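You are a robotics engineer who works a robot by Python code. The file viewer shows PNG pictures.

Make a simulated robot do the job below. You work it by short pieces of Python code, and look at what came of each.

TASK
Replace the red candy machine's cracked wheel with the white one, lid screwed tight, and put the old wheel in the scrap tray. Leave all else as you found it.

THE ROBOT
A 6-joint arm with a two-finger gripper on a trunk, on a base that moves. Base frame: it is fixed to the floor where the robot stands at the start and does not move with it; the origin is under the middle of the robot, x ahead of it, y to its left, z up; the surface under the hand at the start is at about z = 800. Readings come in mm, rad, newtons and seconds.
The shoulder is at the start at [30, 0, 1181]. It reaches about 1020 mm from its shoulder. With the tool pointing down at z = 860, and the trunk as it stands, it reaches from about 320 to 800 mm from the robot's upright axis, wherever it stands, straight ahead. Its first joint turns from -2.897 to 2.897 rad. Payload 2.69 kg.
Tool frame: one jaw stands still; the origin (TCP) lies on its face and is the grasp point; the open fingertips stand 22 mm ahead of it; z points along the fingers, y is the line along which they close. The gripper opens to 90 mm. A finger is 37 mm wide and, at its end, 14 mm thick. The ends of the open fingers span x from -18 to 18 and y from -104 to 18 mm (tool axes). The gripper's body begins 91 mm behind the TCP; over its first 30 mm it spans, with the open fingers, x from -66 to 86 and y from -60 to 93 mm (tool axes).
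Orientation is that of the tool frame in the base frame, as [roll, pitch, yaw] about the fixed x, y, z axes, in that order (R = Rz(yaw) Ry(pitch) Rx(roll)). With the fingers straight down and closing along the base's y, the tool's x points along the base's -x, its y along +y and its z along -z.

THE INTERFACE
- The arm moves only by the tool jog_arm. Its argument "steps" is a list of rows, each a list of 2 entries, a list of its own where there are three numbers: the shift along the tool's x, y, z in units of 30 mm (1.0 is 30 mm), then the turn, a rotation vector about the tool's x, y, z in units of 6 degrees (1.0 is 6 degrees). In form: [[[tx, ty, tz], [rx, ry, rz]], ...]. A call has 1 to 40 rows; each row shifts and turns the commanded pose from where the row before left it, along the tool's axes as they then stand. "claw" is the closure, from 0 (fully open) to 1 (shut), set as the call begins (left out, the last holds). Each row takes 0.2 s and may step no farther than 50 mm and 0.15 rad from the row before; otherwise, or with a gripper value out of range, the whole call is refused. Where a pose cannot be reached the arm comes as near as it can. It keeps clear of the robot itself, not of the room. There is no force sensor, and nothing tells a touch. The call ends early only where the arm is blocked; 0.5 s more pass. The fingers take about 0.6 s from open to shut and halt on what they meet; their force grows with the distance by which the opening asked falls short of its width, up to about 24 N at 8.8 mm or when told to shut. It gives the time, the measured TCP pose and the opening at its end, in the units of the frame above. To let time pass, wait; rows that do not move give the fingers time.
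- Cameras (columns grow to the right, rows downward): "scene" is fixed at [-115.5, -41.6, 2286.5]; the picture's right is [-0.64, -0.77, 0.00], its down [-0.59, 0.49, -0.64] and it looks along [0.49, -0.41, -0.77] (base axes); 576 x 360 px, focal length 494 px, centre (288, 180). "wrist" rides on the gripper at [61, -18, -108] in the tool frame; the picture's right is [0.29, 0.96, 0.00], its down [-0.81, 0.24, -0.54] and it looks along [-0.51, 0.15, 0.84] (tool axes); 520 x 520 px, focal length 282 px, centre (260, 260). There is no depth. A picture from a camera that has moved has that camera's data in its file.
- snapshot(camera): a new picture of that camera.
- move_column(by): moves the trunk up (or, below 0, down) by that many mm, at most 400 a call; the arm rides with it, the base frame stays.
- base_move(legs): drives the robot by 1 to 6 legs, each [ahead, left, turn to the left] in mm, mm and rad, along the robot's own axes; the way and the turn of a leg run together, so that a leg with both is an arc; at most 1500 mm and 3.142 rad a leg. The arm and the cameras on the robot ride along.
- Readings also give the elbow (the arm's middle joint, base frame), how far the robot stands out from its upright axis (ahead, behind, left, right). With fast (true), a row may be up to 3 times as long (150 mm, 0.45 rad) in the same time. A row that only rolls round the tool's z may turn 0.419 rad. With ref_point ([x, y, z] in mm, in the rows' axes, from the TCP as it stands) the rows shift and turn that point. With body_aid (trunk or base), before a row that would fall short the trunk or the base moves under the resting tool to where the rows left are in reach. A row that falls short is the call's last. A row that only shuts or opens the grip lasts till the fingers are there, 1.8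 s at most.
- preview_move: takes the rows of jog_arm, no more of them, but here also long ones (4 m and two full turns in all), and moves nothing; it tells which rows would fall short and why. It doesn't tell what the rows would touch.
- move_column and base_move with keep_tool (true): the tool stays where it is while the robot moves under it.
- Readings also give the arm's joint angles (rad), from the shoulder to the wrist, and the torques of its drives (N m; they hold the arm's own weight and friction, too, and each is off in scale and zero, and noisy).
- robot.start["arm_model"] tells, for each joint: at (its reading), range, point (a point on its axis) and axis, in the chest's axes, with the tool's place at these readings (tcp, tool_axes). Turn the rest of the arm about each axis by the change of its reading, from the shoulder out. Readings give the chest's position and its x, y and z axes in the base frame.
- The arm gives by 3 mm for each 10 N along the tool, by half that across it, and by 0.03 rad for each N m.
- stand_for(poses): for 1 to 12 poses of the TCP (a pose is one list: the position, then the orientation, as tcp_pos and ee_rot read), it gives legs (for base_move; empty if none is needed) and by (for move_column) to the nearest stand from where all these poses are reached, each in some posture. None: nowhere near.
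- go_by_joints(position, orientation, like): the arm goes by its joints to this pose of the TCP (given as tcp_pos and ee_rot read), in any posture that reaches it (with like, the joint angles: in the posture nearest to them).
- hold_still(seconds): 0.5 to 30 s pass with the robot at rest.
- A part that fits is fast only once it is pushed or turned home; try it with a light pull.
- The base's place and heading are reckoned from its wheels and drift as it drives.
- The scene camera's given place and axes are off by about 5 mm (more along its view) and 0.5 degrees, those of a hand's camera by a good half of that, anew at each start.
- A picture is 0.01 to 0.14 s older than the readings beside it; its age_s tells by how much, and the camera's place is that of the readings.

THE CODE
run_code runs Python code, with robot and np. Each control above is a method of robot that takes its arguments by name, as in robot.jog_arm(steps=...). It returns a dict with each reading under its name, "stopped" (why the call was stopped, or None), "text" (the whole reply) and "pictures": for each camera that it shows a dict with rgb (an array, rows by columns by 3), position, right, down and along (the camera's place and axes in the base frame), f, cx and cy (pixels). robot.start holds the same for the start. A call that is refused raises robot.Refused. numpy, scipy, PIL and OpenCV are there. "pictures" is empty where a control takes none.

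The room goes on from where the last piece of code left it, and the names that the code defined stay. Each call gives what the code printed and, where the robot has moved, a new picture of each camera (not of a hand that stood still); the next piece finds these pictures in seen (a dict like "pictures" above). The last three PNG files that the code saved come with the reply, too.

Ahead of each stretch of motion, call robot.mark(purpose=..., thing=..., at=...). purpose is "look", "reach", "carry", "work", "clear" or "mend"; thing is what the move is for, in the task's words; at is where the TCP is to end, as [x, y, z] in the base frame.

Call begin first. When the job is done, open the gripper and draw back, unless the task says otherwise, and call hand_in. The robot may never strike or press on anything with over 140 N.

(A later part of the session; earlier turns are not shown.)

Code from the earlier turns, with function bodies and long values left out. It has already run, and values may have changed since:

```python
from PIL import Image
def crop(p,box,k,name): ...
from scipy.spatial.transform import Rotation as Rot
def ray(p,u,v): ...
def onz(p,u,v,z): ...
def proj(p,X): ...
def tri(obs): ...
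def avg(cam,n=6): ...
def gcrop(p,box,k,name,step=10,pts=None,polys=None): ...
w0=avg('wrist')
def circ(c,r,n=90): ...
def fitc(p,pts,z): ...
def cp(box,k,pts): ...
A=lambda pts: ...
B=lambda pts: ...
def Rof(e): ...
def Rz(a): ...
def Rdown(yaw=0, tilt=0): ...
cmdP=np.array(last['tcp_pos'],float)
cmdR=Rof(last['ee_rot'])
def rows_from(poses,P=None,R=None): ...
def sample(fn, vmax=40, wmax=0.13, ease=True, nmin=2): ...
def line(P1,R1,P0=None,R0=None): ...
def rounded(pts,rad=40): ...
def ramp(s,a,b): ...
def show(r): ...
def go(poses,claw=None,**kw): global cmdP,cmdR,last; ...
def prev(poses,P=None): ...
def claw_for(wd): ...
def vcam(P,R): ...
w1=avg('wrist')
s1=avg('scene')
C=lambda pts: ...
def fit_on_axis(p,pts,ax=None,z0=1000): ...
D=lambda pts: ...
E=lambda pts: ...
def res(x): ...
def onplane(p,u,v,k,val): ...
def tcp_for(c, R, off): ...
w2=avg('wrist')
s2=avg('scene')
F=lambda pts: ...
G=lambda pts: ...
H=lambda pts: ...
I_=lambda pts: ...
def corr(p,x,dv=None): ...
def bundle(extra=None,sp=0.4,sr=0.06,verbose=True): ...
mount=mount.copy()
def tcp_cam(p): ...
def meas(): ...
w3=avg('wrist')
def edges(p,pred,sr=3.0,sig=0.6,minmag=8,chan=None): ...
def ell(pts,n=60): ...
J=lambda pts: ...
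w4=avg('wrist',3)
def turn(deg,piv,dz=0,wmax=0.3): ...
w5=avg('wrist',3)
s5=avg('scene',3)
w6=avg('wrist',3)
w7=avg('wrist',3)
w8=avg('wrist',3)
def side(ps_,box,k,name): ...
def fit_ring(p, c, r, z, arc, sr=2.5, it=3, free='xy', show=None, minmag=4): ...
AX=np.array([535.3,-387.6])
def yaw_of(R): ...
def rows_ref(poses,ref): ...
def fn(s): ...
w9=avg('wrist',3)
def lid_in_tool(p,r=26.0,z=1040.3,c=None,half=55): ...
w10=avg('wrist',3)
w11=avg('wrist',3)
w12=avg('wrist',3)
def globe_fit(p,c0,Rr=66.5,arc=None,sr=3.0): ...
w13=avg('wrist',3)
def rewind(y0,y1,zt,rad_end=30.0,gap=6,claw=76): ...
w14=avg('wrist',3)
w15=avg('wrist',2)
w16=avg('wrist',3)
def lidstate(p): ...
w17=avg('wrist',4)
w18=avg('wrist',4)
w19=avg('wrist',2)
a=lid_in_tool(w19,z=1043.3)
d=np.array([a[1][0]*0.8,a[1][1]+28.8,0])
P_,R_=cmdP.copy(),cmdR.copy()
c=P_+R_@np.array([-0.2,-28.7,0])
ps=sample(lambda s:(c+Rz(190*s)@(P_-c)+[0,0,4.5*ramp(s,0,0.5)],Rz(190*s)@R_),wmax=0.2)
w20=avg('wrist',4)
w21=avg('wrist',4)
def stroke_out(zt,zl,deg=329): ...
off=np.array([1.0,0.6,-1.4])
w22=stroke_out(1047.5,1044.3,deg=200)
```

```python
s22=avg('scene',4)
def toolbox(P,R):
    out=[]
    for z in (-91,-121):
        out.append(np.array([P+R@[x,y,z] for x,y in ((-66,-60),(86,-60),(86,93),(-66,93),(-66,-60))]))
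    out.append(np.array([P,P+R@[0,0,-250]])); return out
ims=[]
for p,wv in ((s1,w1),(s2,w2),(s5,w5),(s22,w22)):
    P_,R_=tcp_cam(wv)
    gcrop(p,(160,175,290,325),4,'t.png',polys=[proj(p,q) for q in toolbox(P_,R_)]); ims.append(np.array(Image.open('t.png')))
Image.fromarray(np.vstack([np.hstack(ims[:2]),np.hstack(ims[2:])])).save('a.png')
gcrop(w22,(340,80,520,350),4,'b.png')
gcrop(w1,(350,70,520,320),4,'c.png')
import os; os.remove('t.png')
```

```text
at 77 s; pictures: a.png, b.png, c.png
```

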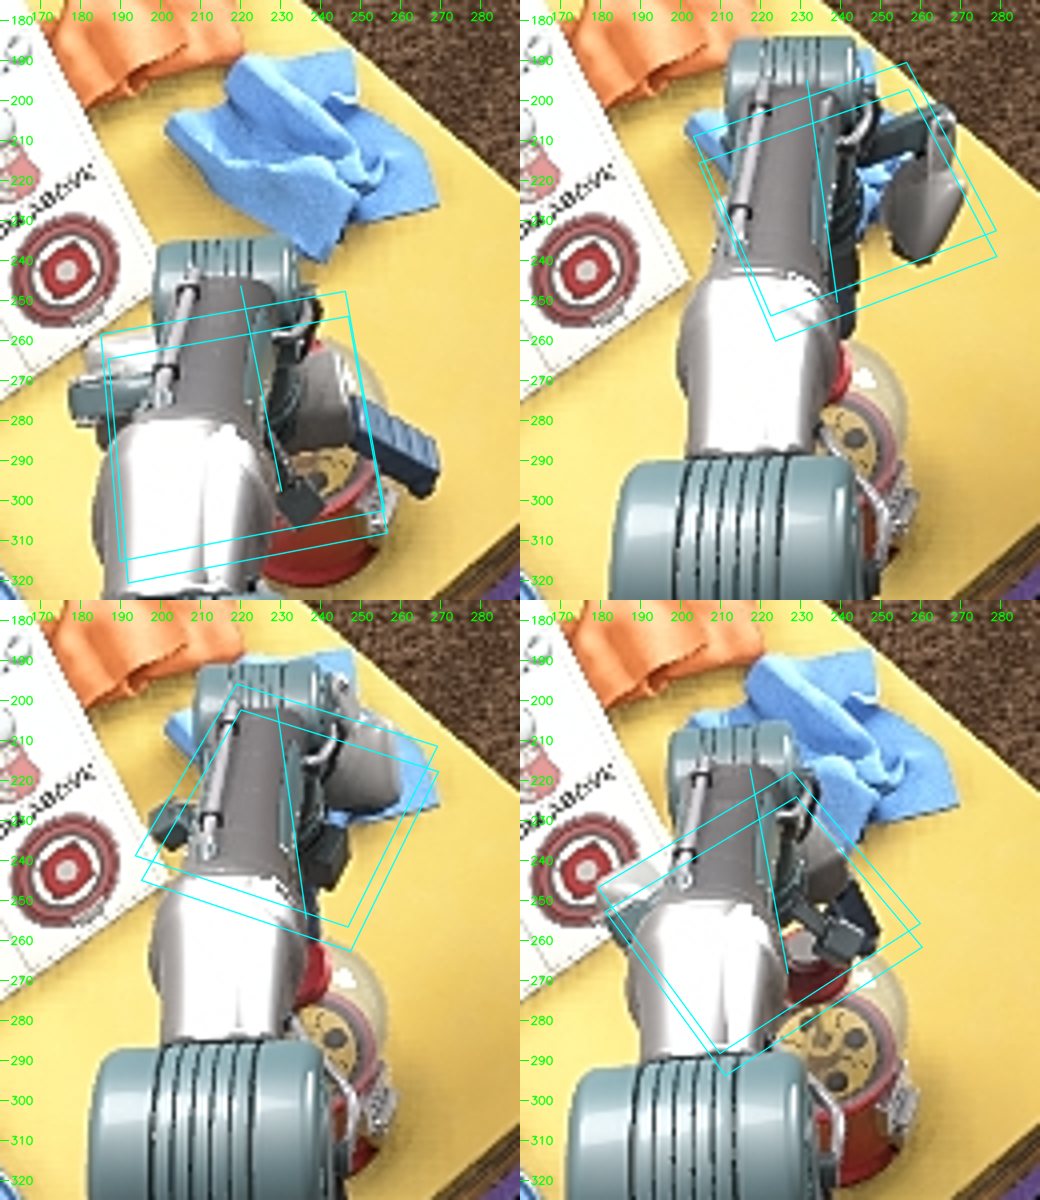

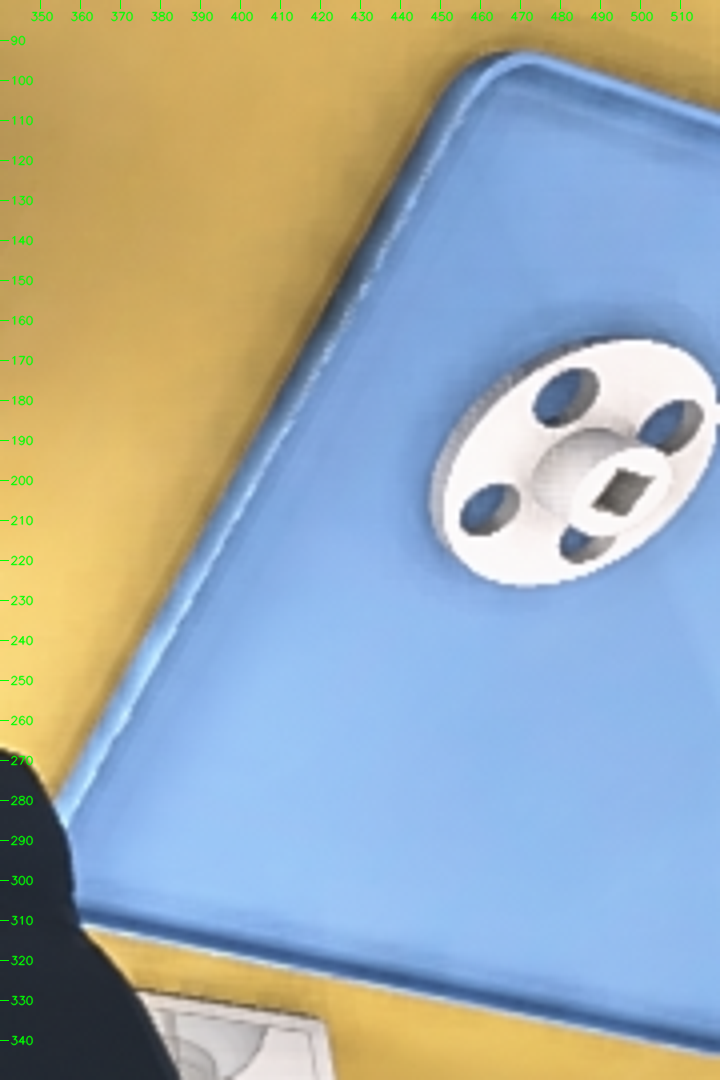

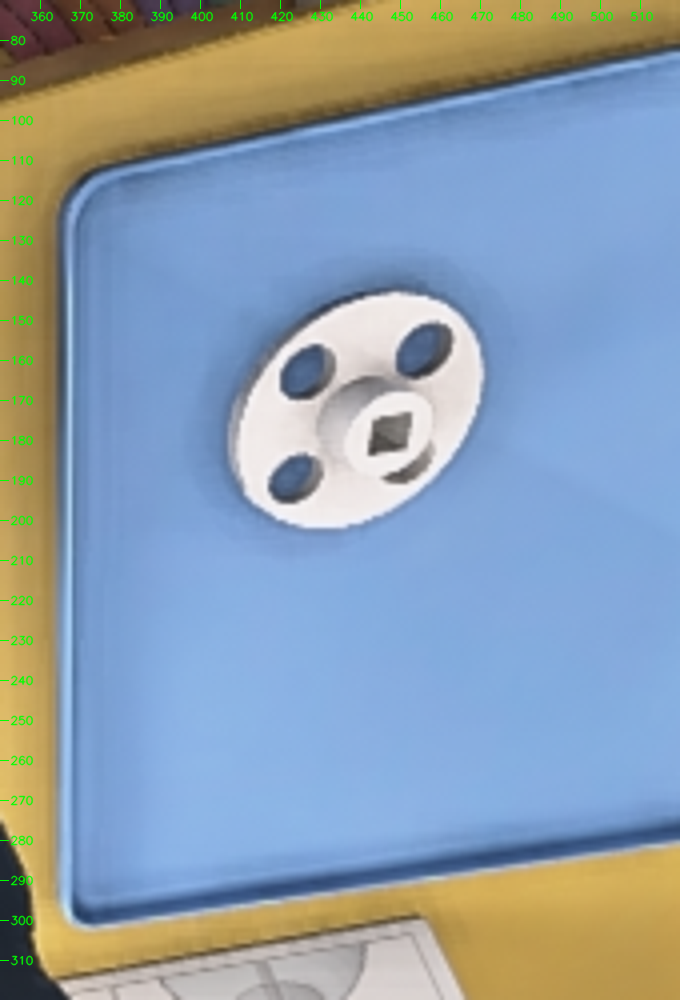

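```python
def line_edge(p,a,b,n=25,sr=4):
    pred=np.linspace(a,b,n); return edges(p,pred,sr=sr,minmag=6)
# right side edge of the table (y about -700), seen from above in several views
E_=[(w1,line_edge(w1,(45,278),(105,347))),(w2,line_edge(w2,(478,190),(515,97))),(w3,line_edge(w3,(490,210),(516,150))),(w5,line_edge(w5,(370,300),(470,227))),(w11,line_edge(w11,(100,310),(170,362))),(w14,line_edge(w14,(300,217),(500,195)))]
for p,e in E_:
    c=corr(p,mount); print([onz(c,*e[i],800).round(1) for i in (0,len(e)//2,-1)])
def sub(p,u,v,k=10,h=12):
    return np.array(Image.fromarray(p['rgb']).crop((u-h,v-h,u+h,v+h)).resize((2*h*k,2*h*k),Image.BICUBIC))
L=[(w0,118,367),(w1,237,338),(w22,181,297),(w6,214,297),(w1,37,182),(w2,472,206),(w3,487,218),(w9,481,33)]
im=[sub(*l) for l in L]; Image.fromarray(np.vstack([np.hstack(im[:4]),np.hstack(im[4:])])).save('a.png')
```

```text
[array([ 587. , -725.3,  800. ]), array([ 674.5, -721.3,  800. ]), array([ 769.9, -716.7,  800. ])]
[array([ 461.9, -728.6,  800. ]), array([ 521.9, -725.6,  800. ]), array([ 573.6, -722.6,  800. ])]
[array([ 449.5, -730.9,  800. ]), array([ 488.6, -729.2,  800. ]), array([ 520.9, -727.4,  800. ])]
[array([ 528.1, -720.1,  800. ]), array([ 528.1, -720.1,  800. ]), array([ 528.1, -720.1,  800. ])]
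[array([ 652.9, -717.4,  800. ]), array([ 729.5, -713.5,  800. ]), array([ 818.4, -708.9,  800. ])]
[array([ 425.3, -470. ,  800. ]), array([ 429.2, -600.6,  800. ]), array([ 434.6, -714.4,  800. ])]
at 77 s; pictures: a.png
```

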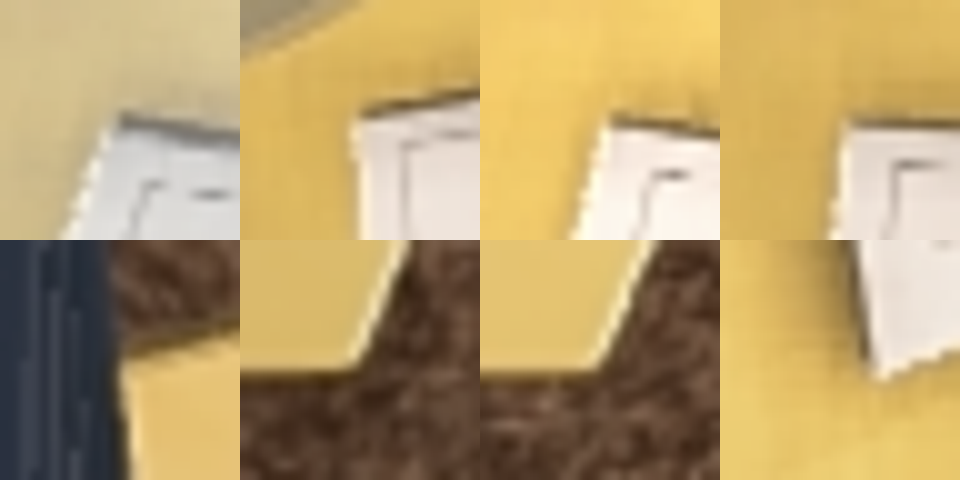

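```python
print(tri([(corr(p,mount),u,v) for p,u,v in ((w0,117.8,368),(w1,236.2,338.2),(w22,181.8,297.3),(w6,214.5,297.5),(w9,484.6,35))]))
Es=[E_[i] for i in (0,1,2,4)]
for z in (795,800,803,806,810):
    P=np.vstack([[onz(corr(p,mount),*q,z)[:2] for q in e] for p,e in Es]); P-=P.mean(0); print(z,np.linalg.svd(P)[1][1]/np.sqrt(len(P)))
Ef=[(w0,line_edge(w0,(20,88),(480,209),sr=3)),(w14,line_edge(w14,(300,217),(500,195))),(w2,line_edge(w2,(320,210),(460,207))),(w3,line_edge(w3,(330,222),(480,219))),(w13,line_edge(w13,(340,170),(510,52)))]
for p,e in Ef:
    c=corr(p,mount); print(c['position'],[onz(c,*e[i],800).round(1) for i in (0,len(e)//2,-1)])
c=corr(w22,mount); print('tray',[onz(c,u,v,812).round(0) for u,v in ((452,100),(356,283),(470,93),(520,109))])
```

```text
(array([ 792.252, -422.911,  807.624]), [array([-1.5, -0.1]), array([ 0.8, -0.6]), array([-0.6,  0.5]), array([ 0.5, -0.2]), array([-0. , -0.4])])
795 2.1936266903910093
800 1.9987367058558996
803 1.9017312457246458
806 1.8234413550854012
810 1.7536549513859743
[ 358.178 -315.126 1094.804] [array([ 425. , -518.9,  800. ]), array([ 414.6, -308.5,  800. ]), array([401.5, -47.6, 800. ])]
[ 584.155 -419.317 1150.884] [array([ 425.3, -470. ,  800. ]), array([ 429.2, -600.6,  800. ]), array([ 434.6, -714.4,  800. ])]
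[ 590.163 -400.224 1213.408] [array([ 424. , -496.4,  800. ]), array([ 429.5, -604.4,  800. ]), array([ 434.8, -711.6,  800. ])]
[ 593.859 -399.832 1176.902] [array([ 425. , -505.9,  800. ]), array([ 430. , -614.3,  800. ]), array([ 435.6, -721.7,  800. ])]
[ 563.612 -439.515 1152.821] [array([ 425.2, -493.9,  800. ]), array([ 428.7, -587.4,  800. ]), array([ 432.3, -658.5,  800. ])]
tray [array([ 442., -172.,  812.]), array([ 692., -167.,  812.]), array([ 432., -158.,  812.]), array([431., -96., 812.])]
at 77 s; pictures: none, as the robot has not moved
```

```python
Rl=cmdR.copy()
robot.mark(purpose='carry',thing='lid',at=[510,-205,823])
Pl=np.array([508.5,-205,825.5])
f=rounded([cmdP,cmdP+[0,0,50],[512,-208,1085],[508.5,-205,900],Pl],[20,70,30])
def vprof(fn,L,vfun,wmax=0.14):
    # sample fn with a speed (mm per row) that depends on s
    ss=np.linspace(0,1,801); ps=[fn(s) for s in ss]
    c=[max(np.linalg.norm(ps[i+1][0]-ps[i][0])/vfun(ss[i]*L,L),Rot.from_matrix(ps[i][1].T@ps[i+1][1]).magnitude()/wmax) for i in range(800)]
    c=np.r_[0,np.cumsum(c)]; n=int(np.ceil(c[-1]))
    return [fn(float(np.interp(t,c,ss))) for t in np.arange(1,n+1)*c[-1]/n]
def vf(v0=8,v1=5,vmax=45,a=0.6,d0=0,d1=0): return lambda d,L:min(vmax,v0+a*max(0,d-d0),v1+a*max(0,L-d-d1))
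ps=vprof(lambda s:(f(s),Rl),f.L,vf(d0=10))
prev(ps); go(ps)
w23=avg('wrist',3); Pm,Rm=meas(); print(Pm)
gcrop(w23,(100,100,335,320),4,'a.png')
```

```text
every row is in reach
stopped None t 80.4 tcp [510.0, -206.3, 823.8] rot [3.139, -0.001, 3.104] w 58.5 
 q [0.393, 0.955, 0.0, 1.787, -0.014, 0.414, -0.342] 
 tq [1.59, -26.73, 0.35, -4.78, -0.29, -0.16, -0.03]
 err [ 1.5 -1.3 -1.7] [ 0.151  0.052 -0.154]
[ 510.053 -206.217  823.935]
at 80 s; pictures: scene, wrist, a.png
```

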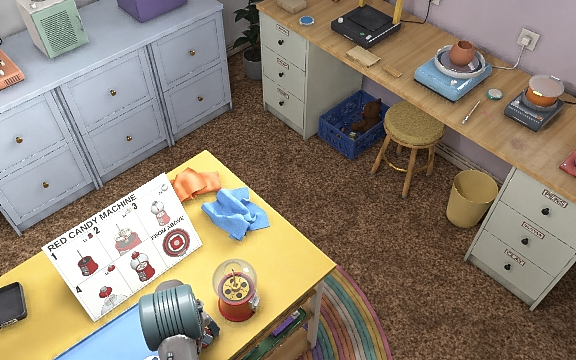

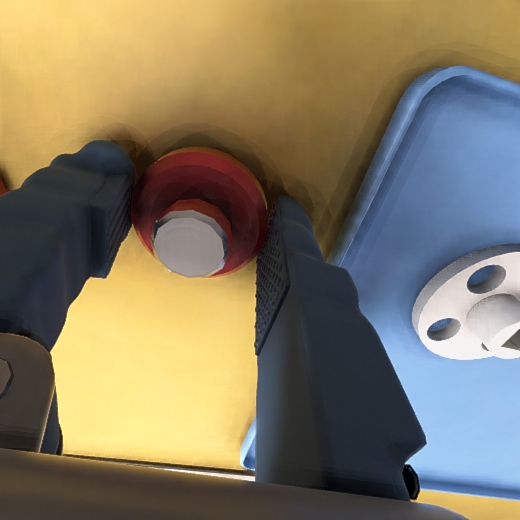

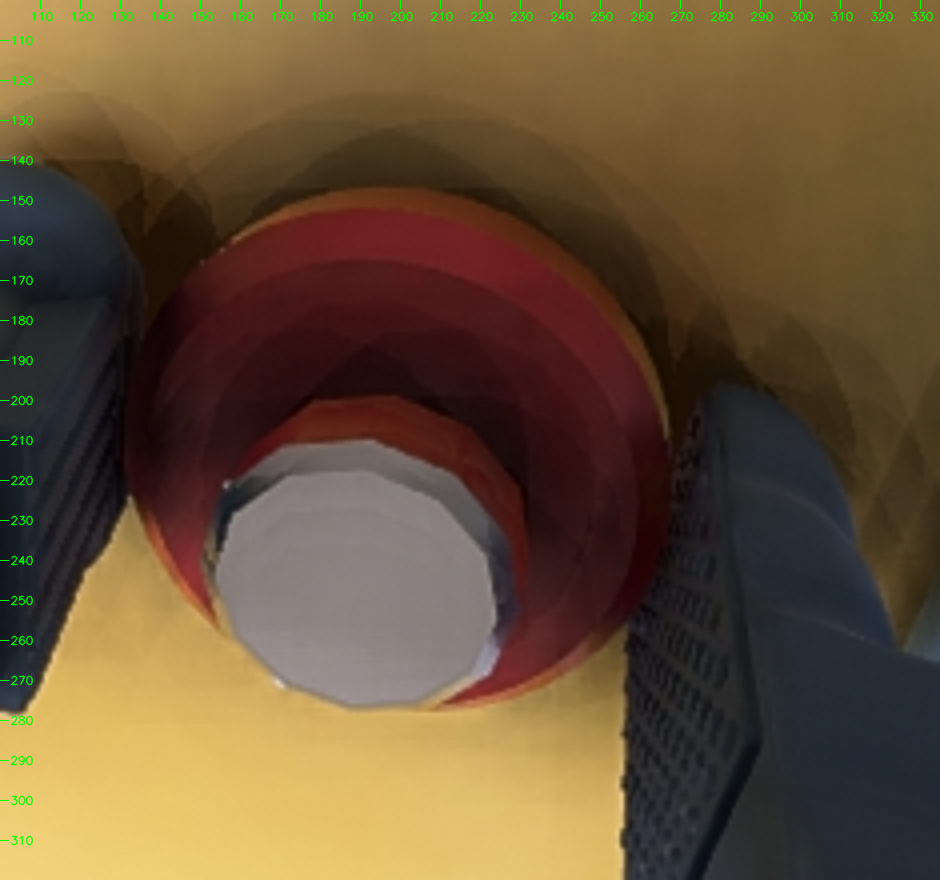

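```python
s23=avg('scene',6)
go([(cmdP+[0,0,-1.5],Rl)]*2)
robot.mark(purpose='clear',thing='lid',at=[510,-202,900])
go([(cmdP.copy(),Rl)]*2,claw=claw_for(66))
w24=avg('wrist',3)
side([w23,w24],(100,100,335,320),3.2,'a.png')
gcrop(s23,(205,250,270,328),13,'b.png',polys=[proj(s23,[[*AX,z] for z in (930,1050)])],pts=proj(s23,[[*AX,z] for z in (909.9,1027,1050)]))
c=corr(w24,mount); Pt,Rt=tcp_cam(w24); c0=(Pt+Rt@[0,-29,0])[:2]
a=fit_ring(c,c0,26.0,813.5,(130,230),sr=5); a=fit_ring(c,a[0],26.0,813.5,(80,280),sr=2,free='xyz'); print(a[:4],Pt)
```

```text
stopped None t 80.9 tcp [510.0, -205.8, 823.4] rot [3.141, -0.001, 3.104] w 58.5 
 q [0.393, 0.958, 0.0, 1.785, -0.016, 0.414, -0.339] 
 tq [1.2, -24.32, 0.22, -5.5, -0.2, -0.45, -0.11]
 err [ 1.5 -0.8 -0.6] [ 0.036  0.056 -0.154]
stopped None t 81.9 tcp [511.3, -205.4, 823.4] rot [3.139, 0.001, 3.104] w 66.5 
 q [0.393, 0.958, 0.0, 1.787, -0.014, 0.408, -0.34] 
 tq [0.72, -25.67, 0.35, -4.41, -0.25, -0.09, 0.02]
 err [ 2.8 -0.4 -0.6] [ 0.146 -0.063 -0.154]
(array([ 507.425, -230.114]), 26.0, np.float64(816.0216415936341), np.float64(0.4025436763581709)) [ 511.54  -204.537  822.888]
at 82 s; pictures: scene, wrist, a.png, b.png
```

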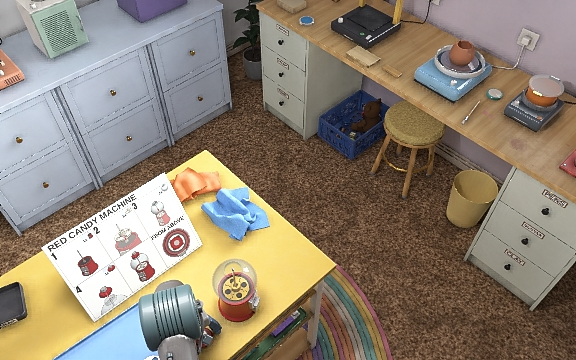

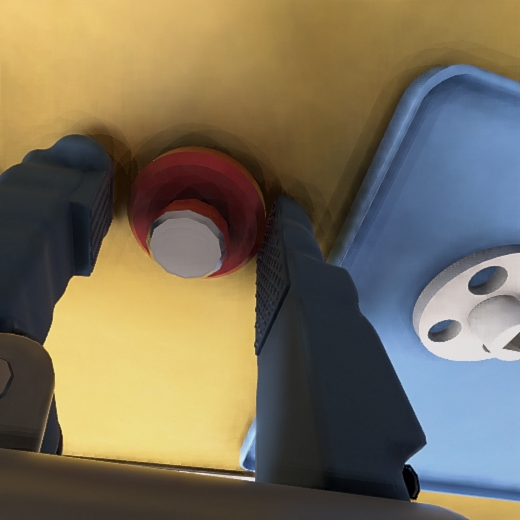

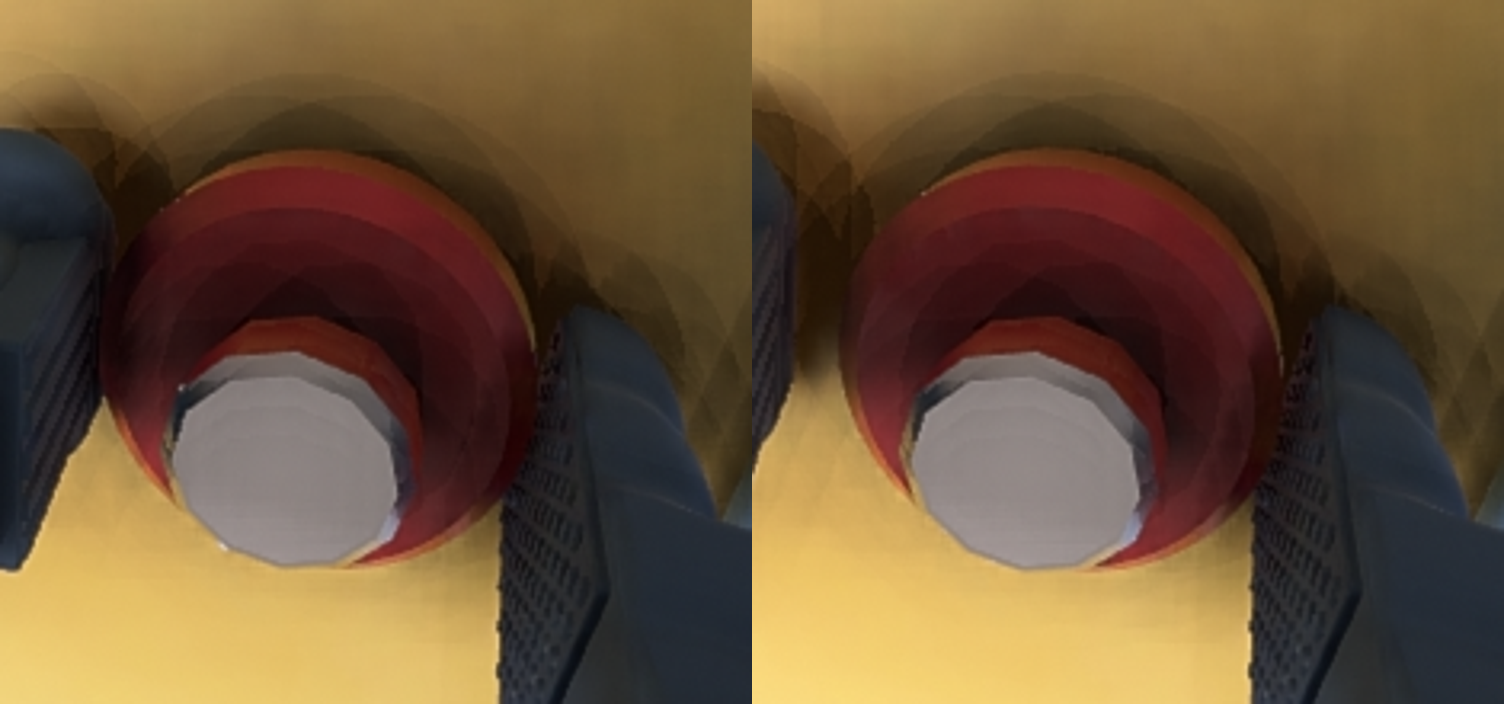

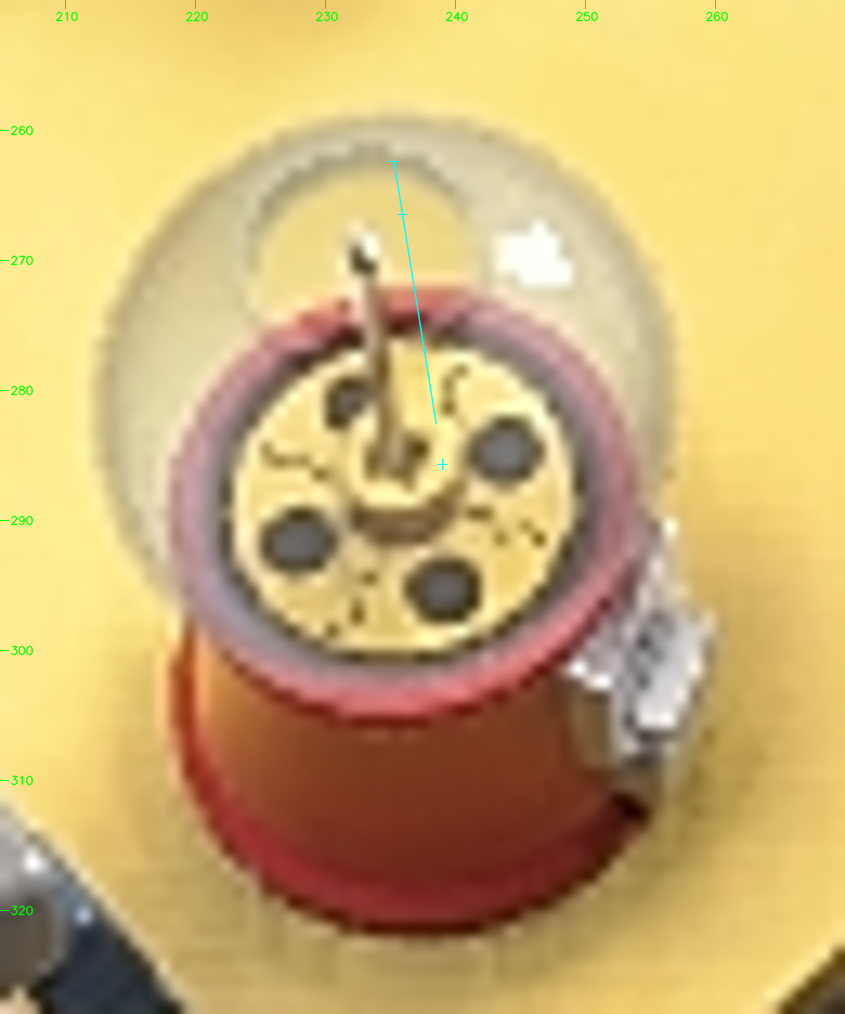

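```python
off=np.array([1.5,0.0,-1.2])
Rg=Rdown(-2)
Pg=tcp_for([*AX,1068],Rg,[0,-34,0])-off
robot.mark(purpose='reach',thing='globe',at=list(Pg+off))
f=rounded([cmdP,cmdP+[0,3,12],[512,-203,1095],[Pg[0],Pg[1],1095],Pg],[6,70,25])
ps=vprof(lambda s:(f(s),Rg),f.L,vf(v0=10,v1=8))
go(ps[:4]); 
go(ps[4:],claw=claw_for(74))
w25=avg('wrist',5); c25=corr(w25,mount); print(meas()[0])
gcrop(w25,(110,50,330,270),5,'a.png')
```

```text
stopped None t 83.2 tcp [513.2, -204.2, 945.4] rot [3.14, 0.002, 3.102] w 66.5 
 q [0.386, 0.714, 0.0, 1.829, -0.009, 0.611, -0.34] 
 tq [0.66, -23.24, -0.16, -6.24, -0.29, 0.0, 0.07]
 err [ 3.201 -1.772 -1.495] [ 0.087 -0.118 -0.268]
stopped None t 85.9 tcp [535.3, -355.4, 1068.3] rot [-3.14, -0.001, 3.102] w 74.2 
 q [0.59, 0.707, 0.0, 1.426, -0.012, 1.019, -0.546] 
 tq [0.7, -24.99, -0.27, -8.67, -0.23, 0.02, 0.06]
 err [ 0.313 -1.779 -0.9  ] [-0.089  0.061 -0.268]
[ 535.084 -354.215 1068.222]
at 86 s; pictures: scene, wrist, a.png
```

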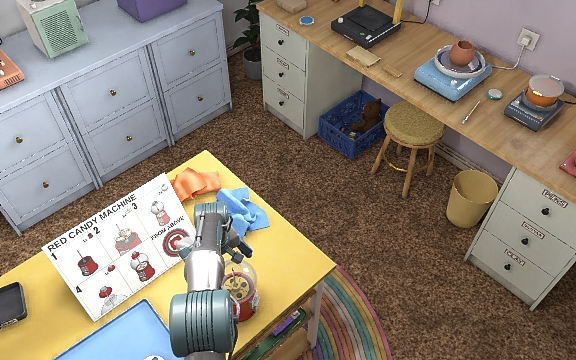

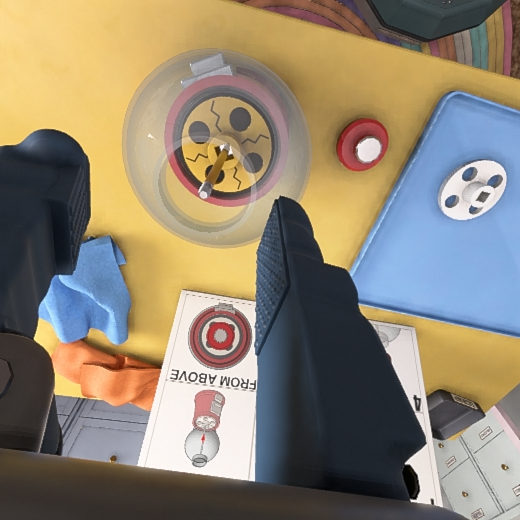

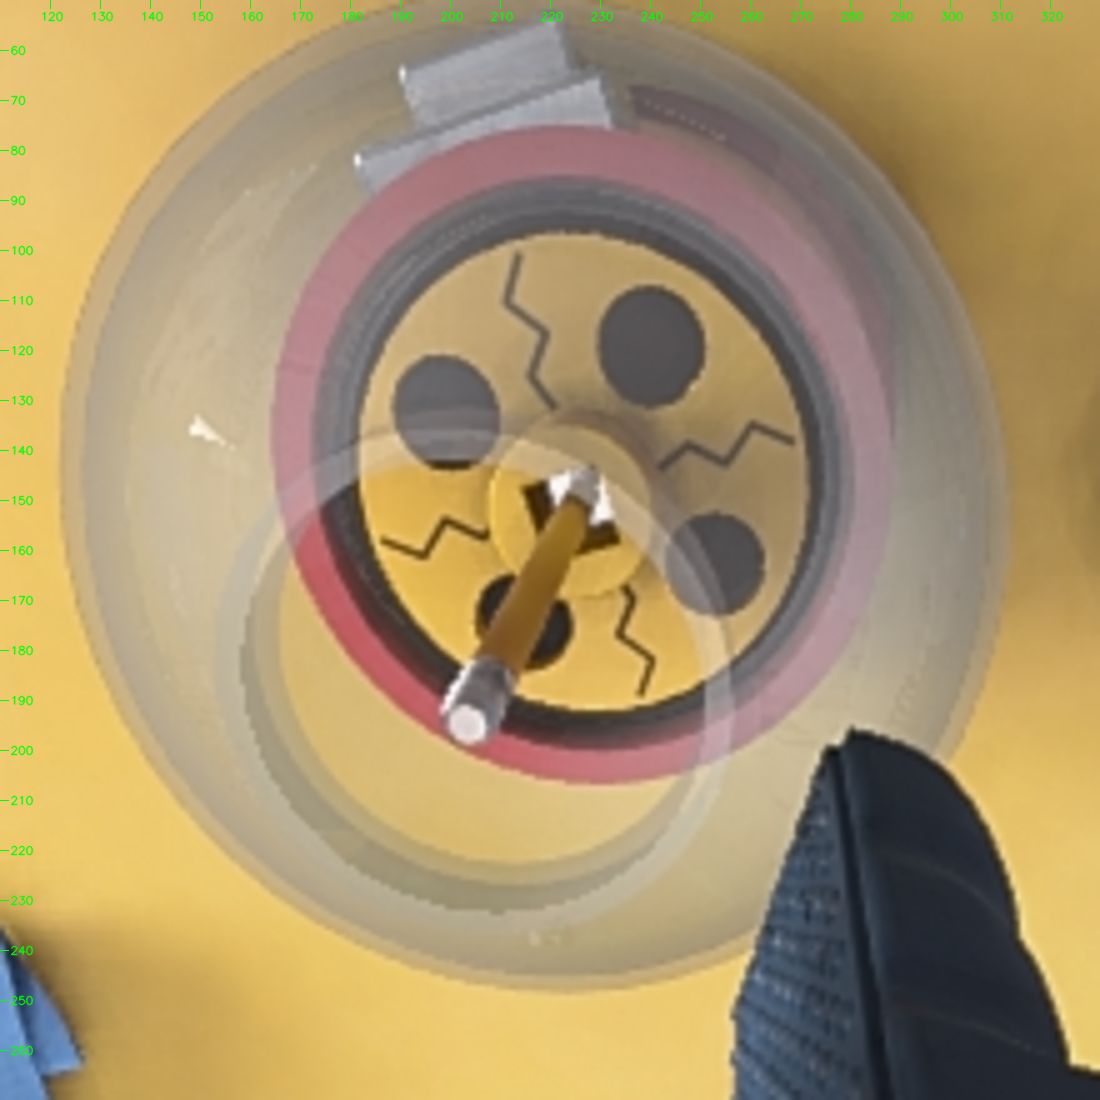

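```python
K=lambda pts:cp((110,50),5,pts)
def shifted(c,d):
    q=dict(c); q['position']=c['position']+np.array(d,float); return q
hol=K([(651,346),(446,411),(715,564),(523,622)])
hp=np.array([onz(c25,*q,909.9) for q in hol]); print(hp,hp.mean(0))
b=fit_ring(c25,AX,40.7,909.9,(0,360),sr=2.5,free='xyr'); print(b[:4])
cw=b[0]
def zon(p,uv,ax):
    o,d=ray(p,*uv); t=((ax-o[:2])@d[:2])/(d[:2]@d[:2]); return o+t*d
print('rod top',zon(c25,K([(467,723)])[0],cw))
nin=K([(241,670),(262,560),(330,475),(440,443),(560,480),(650,560),(705,700),(680,810),(600,885),(500,912),(380,880),(280,780)])
nout=K([(215,670),(240,545),(320,455),(430,425),(560,450),(680,560),(735,700),(700,830),(610,910),(500,935),(360,900),(255,790)])
nlow=K([(280,660),(310,750),(400,830),(520,862),(620,835),(690,770)])
for n,q in dict(nin=nin,nout=nout,nlow=nlow).items(): print(n,fit_on_axis(c25,q,cw))
print(globe_fit(w25,[*AX,956],Rr=67.5,arc=(-250,30)))
print(tri([(c25,*K([(467,723)])[0]),(s23,232.7+3.2,268.5-2.4)]))
sq=K([(526,486),(620,543),(553,566)]); print([onz(c25,*q,930) for q in sq])
gcrop(w25,(140,120,280,250),8,'a.png')
im=np.array(Image.open('a.png')).astype(float); im=np.clip((im-150)*2.5+140,0,255).astype(np.uint8); Image.fromarray(im).save('a.png')
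```

```text
[[ 506.991 -380.205  909.9  ]
 [ 525.803 -412.49   909.9  ]
 [ 539.166 -361.182  909.9  ]
 [ 558.415 -393.489  909.9  ]] [ 532.594 -386.842  909.9  ]
(array([ 532.923, -386.745]), np.float64(40.001808899184965), 909.9, np.float64(0.08094862794862934))
rod top [ 532.973 -386.577 1031.905]
nin (array([1024.92 ,   25.461]), np.float64(0.4796543187164249), (array([ 532.842, -386.998]), np.float64(25.45590524767056), np.float64(0.44240774027526314)))
nout (array([1026.342,   28.049]), np.float64(0.3192643855364764), (array([ 532.951, -386.609]), np.float64(28.05544776576473), np.float64(0.3033660439425859)))
nlow (array([1009.942,   26.18 ]), np.float64(0.2320660013628907), (array([ 532.996, -386.711]), np.float64(26.13584645540555), np.float64(0.22973230676524892)))
(array([ 532.469, -386.601,  955.298]), array([  1.297, -32.552, 113.019]), np.float64(0.16369325874614304), 76)
(array([ 531.341, -385.897, 1036.592]), [array([0.2, 0.4]), array([ 0.1, -0. ])])
[array([ 530.135, -394.926,  930.   ]), array([ 535.13 , -378.104,  930.   ]), array([ 541.659, -388.343,  930.   ])]
at 86 s; pictures: a.png
```

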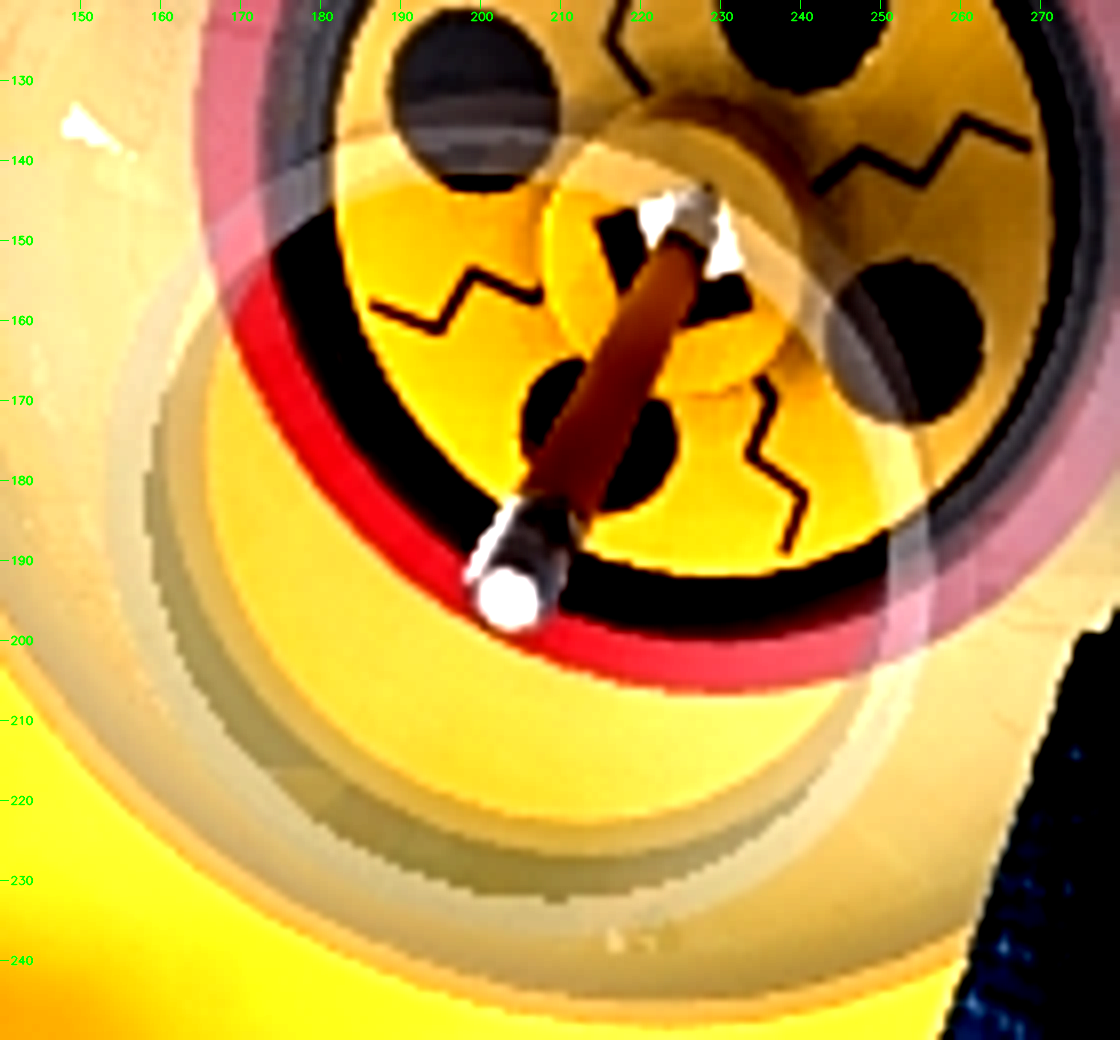

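```python
allw=[w2,w3,w4,w5,w6,w7,w8,w9,w10,w11,w12,w13,w14,w15,w16,w17,w18,w19,w20,w21,w22,w25]
dat=[]
for p in allw:
    cc=corr(p,mount); d=cc['position'][:2]-AX; az=np.degrees(np.arctan2(d[1],d[0])); Pt,Rt=tcp_cam(p)
    b=fit_ring(cc,AX,40.0,909.9,(az-85,az+85),sr=3)
    b=fit_ring(cc,b[0],40.0,909.9,(az-85,az+85),sr=1.5)
    g=globe_fit(p,[*AX,956],Rr=67.5)
    dat.append((Rt,b[0],g[0],b[3])); print(round(yaw_of(Rt)),b[0],round(b[3],2),g[0])
for k in (1,2):
    A_=np.vstack([np.c_[np.eye(2),d[0][:2,:2]] for d in dat]); b_=np.concatenate([d[k][:2] for d in dat])
    x=np.linalg.lstsq(A_,b_,rcond=None)[0]; print(x,np.std(A_@x-b_))
```

```text
165 [ 535.765 -387.467] 0.09 [ 536.155 -387.588  956.396]
165 [ 535.711 -388.849] 0.09 [ 536.025 -388.875  955.931]
165 [ 535.003 -387.601] 0.07 [ 535.273 -387.68   955.798]
-150 [ 535.405 -387.626] 0.06 [ 535.657 -387.501  956.707]
-10 [ 535.128 -387.411] 0.06 [ 535.024 -387.4    956.897]
128 [ 536.447 -387.543] 0.08 [ 536.633 -387.823  956.795]
128 [ 534.706 -388.262] 0.07 [ 534.9   -388.473  955.783]
-135 [ 535.562 -387.095] 0.07 [ 536.029 -386.772  955.827]
-135 [ 537.244 -387.025] 0.06 [ 534.95  -388.775  960.485]
-45 [ 534.481 -385.997] 0.07 [ 534.506 -385.933  956.068]
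35 [ 533.794 -386.749] 0.07 [ 533.783 -386.992  956.548]
127 [ 536.046 -388.208] 0.07 [ 536.397 -388.504  955.826]
158 [ 535.928 -386.687] 0.07 [ 536.348 -387.026  955.633]
158 [ 534.548 -388.315] 0.06 [ 535.012 -388.669  957.301]
-37 [ 536.097 -386.495] 0.12 [ 536.008 -386.367  955.095]
33 [ 535.28  -388.128] 0.05 [ 535.212 -388.231  956.666]
127 [ 535.139 -387.444] 0.06 [ 535.405 -387.839  955.703]
158 [ 535.395 -386.321] 0.07 [ 535.852 -386.811  956.626]
-12 [ 533.791 -386.868] 0.07 [ 533.717 -386.888  955.819]
127 [ 535.596 -386.339] 0.14 [ 535.842 -386.692  954.807]
-2 [ 534.004 -386.412] 0.08 [ 533.805 -386.516  955.678]
-2 [ 532.916 -386.704] 0.06 [ 532.694 -386.637  956.381]
[ 535.109 -387.106    0.642    0.273] 0.7218525241584454
[ 535.138 -387.293    0.776    0.244] 0.7343238781244
at 86 s; pictures: none, as the robot has not moved
```

```python
Pt,Rt=tcp_cam(w25); neck_tool=Rt.T@(np.array([532.95,-386.65,1026.3])-Pt)+[-0.7,-0.25,0]; print(neck_tool)
mount=mount+np.array([-0.7,-0.25,0,0,0,0]); AX=np.array([535.1,-387.2])
tc=corr(vcam(np.zeros(3),np.eye(3)),mount)
def Rx(a): return Rot.from_euler('x',a,degrees=True).as_matrix()
neck_cmd=cmdP+cmdR@neck_tool; neck_cmd[2]=1026.3+1.1
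print(neck_cmd)
Rn=Rg@Rx(-4); print('z of tool',Rn[:,2],'y',Rn[:,1])
Pa=tcp_for(neck_cmd,Rn,[0,-31,20]); Pb=tcp_for(neck_cmd,Rn,[0,-27.7,10.5])
print(Pa,Pb,Pb+Rn@[0,0,22])
f=rounded([cmdP,Pa,Pb],6); Ra=cmdR.copy()
robot.mark(purpose='reach',thing='globe',at=list(Pb+off))
go(vprof(lambda s:(f(s),Rg@Rx(-4*ramp(s,0,0.6))),f.L,vf(v0=8,v1=4,vmax=12)))
w26=avg('wrist',4); c26=corr(w26,mount); Pt,Rt=tcp_cam(w26)
b=fit_ring(c26,AX,40.0,909.9,(95,265),sr=3); b=fit_ring(c26,b[0],40.0,909.9,(95,265),sr=1.5)
g=globe_fit(w26,[*AX,956],Rr=67.5); print(b[0],g)
print('neck in tool',Rt.T@(np.r_[b[0],g[0][2]+70.6]-Pt))
gcrop(w26,(90,60,330,300),4.5,'a.png',polys=[proj(c26,circ([*b[0],1026.3],28.1))])
```

```text
[  0.041 -33.094  42.013]
[ 533.791 -386.693 1027.4  ]
z of tool [ 0.002  0.07  -0.998] y [0.035 0.997 0.07 ]
[ 534.822 -357.182 1049.514] [ 534.73  -359.81  1039.807] [ 534.783 -358.276 1017.86 ]
stopped None t 87.2 tcp [536.6, -361.5, 1038.8] rot [3.075, 0.003, 3.103] w 74.2 
 q [0.621, 0.773, 0.0, 1.393, 0.056, 1.023, -0.613] 
 tq [1.16, -26.93, 0.36, -9.18, -0.23, -0.06, -0.1]
 err [ 1.87  -1.69  -1.007] [-0.191 -0.165 -0.211]
[ 534.257 -387.531] (array([ 534.173, -387.67 ,  955.59 ]), array([  1.674, -32.179,  79.485]), np.float64(0.09010709442254239), 90)
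neck in tool [  1.388 -27.353   9.049]
at 87 s; pictures: scene, wrist, a.png
```

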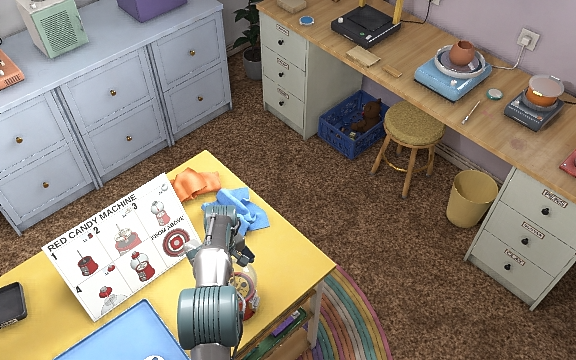

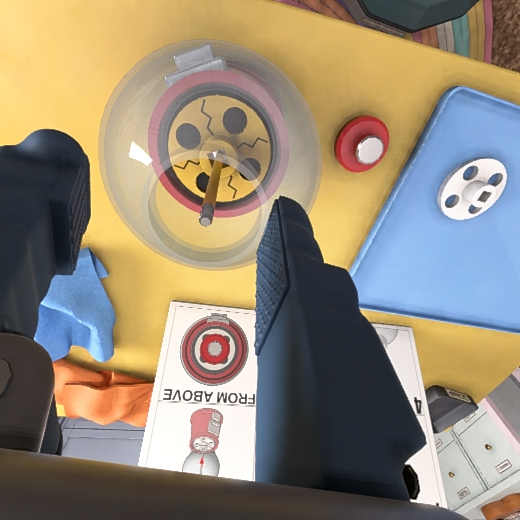

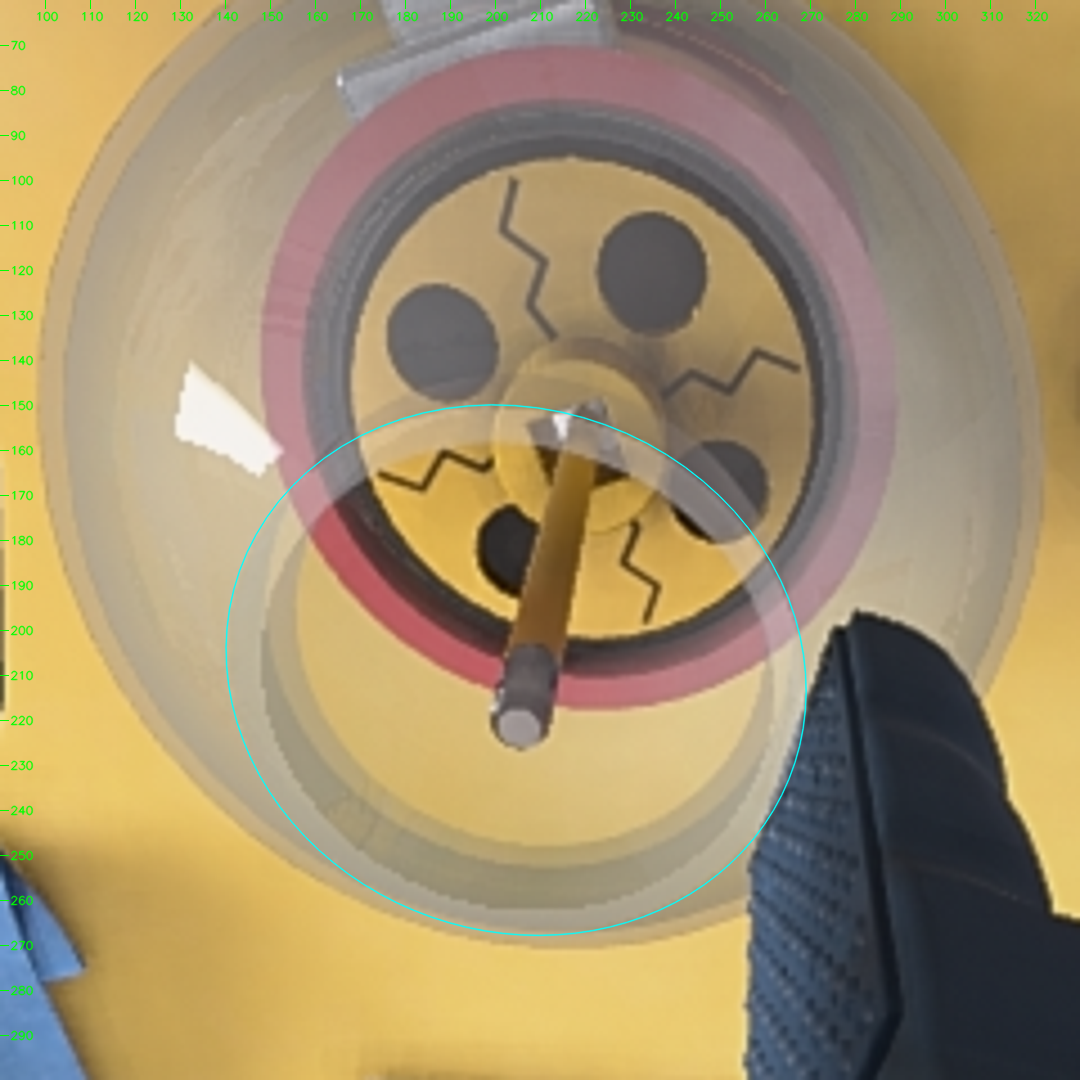

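```python
go([(cmdP+cmdR@[0.7,0,0],Rn)]*4,claw=1.0)
Pgl=cmdP.copy(); Pgl_m=meas()[0]
w27=avg('wrist',3); print(globe_fit(w27,[*AX,956],Rr=67.5))
robot.mark(purpose='carry',thing='globe',at=[666,-218,938])
go(vprof(line(cmdP+[0,0,25],Rn),25,vf(v0=3,v1=8,vmax=10)))
w28=avg('wrist',4); print(globe_fit(w28,[*AX,981],Rr=67.5,sr=5))
side([w27,w28],(85,25,335,290),3,'a.png')
```

```text
stopped None t 88.3 tcp [536.2, -360.9, 1038.1] rot [3.076, -0.002, 3.101] w 54.2 
 q [0.621, 0.773, 0.0, 1.395, 0.054, 1.023, -0.611] 
 tq [1.17, -26.94, 0.12, -8.6, -0.2, -0.13, -0.02]
 err [ 2.17  -1.115 -1.707] [-0.237  0.124 -0.326]
(array([ 534.915, -386.79 ,  955.951]), array([  0.856, -31.94 ,  79.319]), np.float64(0.09735762803586567), 90)
stopped None t 89.6 tcp [537.0, -360.1, 1065.1] rot [3.076, 0.0, 3.101] w 54.2 
 q [0.618, 0.742, 0.0, 1.377, 0.052, 1.07, -0.604] 
 tq [1.08, -26.28, -0.02, -9.17, -0.14, 0.08, -0.1]
 err [ 2.97  -0.315  0.293] [-0.242  0.009 -0.326]
(array([ 535.64 , -386.481,  981.829]), array([  0.851, -31.932,  79.388]), np.float64(0.10302164663259106), 90)
at 90 s; pictures: scene, wrist, a.png
```

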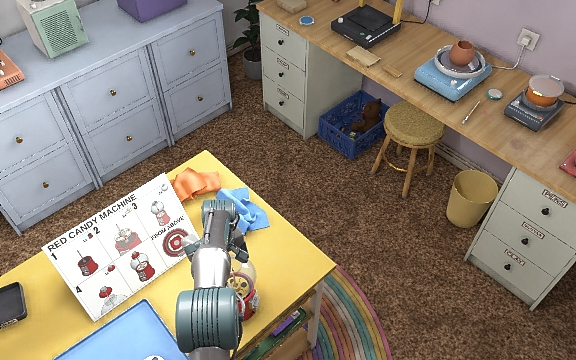

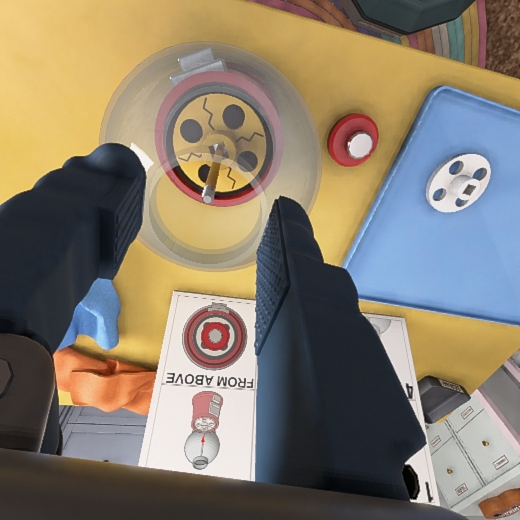

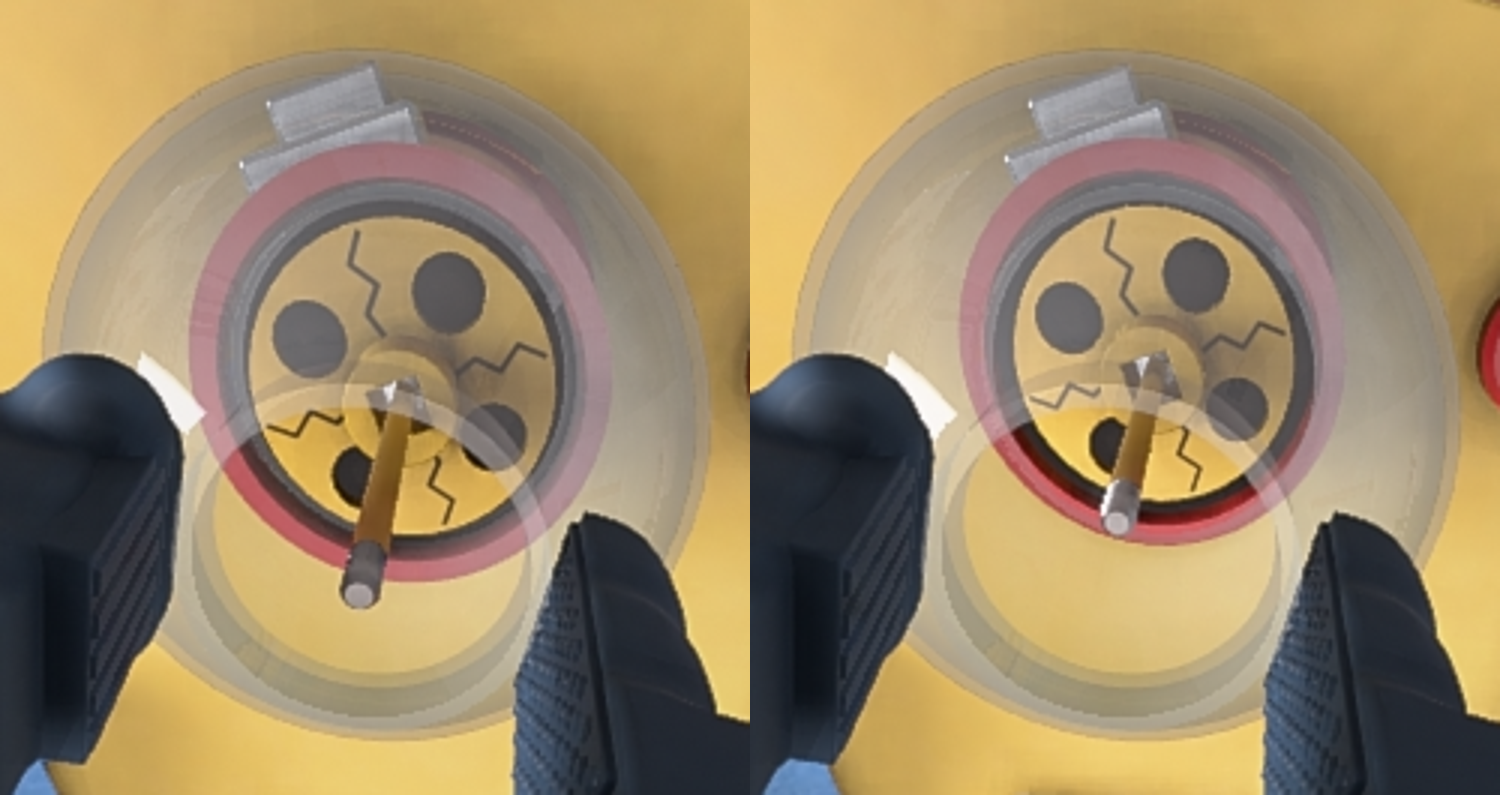

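```python
Pt_=np.array([663.,-218,955])
f=rounded([cmdP,cmdP+[0,0,150],[663,-218,1190],[663,-218,1000],Pt_],[30,90,20])
ps=vprof(lambda s:(f(s),Rn),f.L,vf(v0=12,v1=6,vmax=40,a=0.5))
for p,r in ps: print(p.round(0),end=' ')
prev(ps); go(ps)
w29=avg('wrist',5); s29=avg('scene',6); print(globe_fit(w29,[665,-245,872],Rr=67.5,sr=6))
gcrop(w29,(90,30,335,290),4.3,'a.png')
gcrop(s29,(150,230,275,335),9,'b.png')
```

```text
[ 534. -360. 1080.] [ 534. -360. 1104.] [ 534. -360. 1140.] [ 534. -360. 1179.] [ 545. -348. 1211.] [ 570. -320. 1208.] [ 596. -291. 1203.] [ 622. -263. 1195.] [ 644. -239. 1176.] [ 658. -223. 1144.] [ 663. -218. 1106.] [ 663. -218. 1067.] [ 663. -218. 1028.] [ 663. -218.  995.] [ 663. -218.  975.] [ 663. -218.  963.] [ 663. -218.  955.] every row is in reach
stopped None t 93.4 tcp [665.3, -219.0, 953.2] rot [3.071, -0.002, 3.103] w 54.2 
 q [0.346, 1.004, 0.0, 1.189, 0.072, 0.984, -0.347] 
 tq [0.58, -30.8, 0.39, -8.67, -0.25, -0.07, 0.06]
 err [ 2.3 -1.  -1.8] [ 0.049  0.113 -0.211]
(array([ 662.469, -245.154,  870.961]), array([  1.242, -31.959,  80.017]), np.float64(0.048745507616231976), 88)
at 93 s; pictures: scene, wrist, a.png, b.png
```

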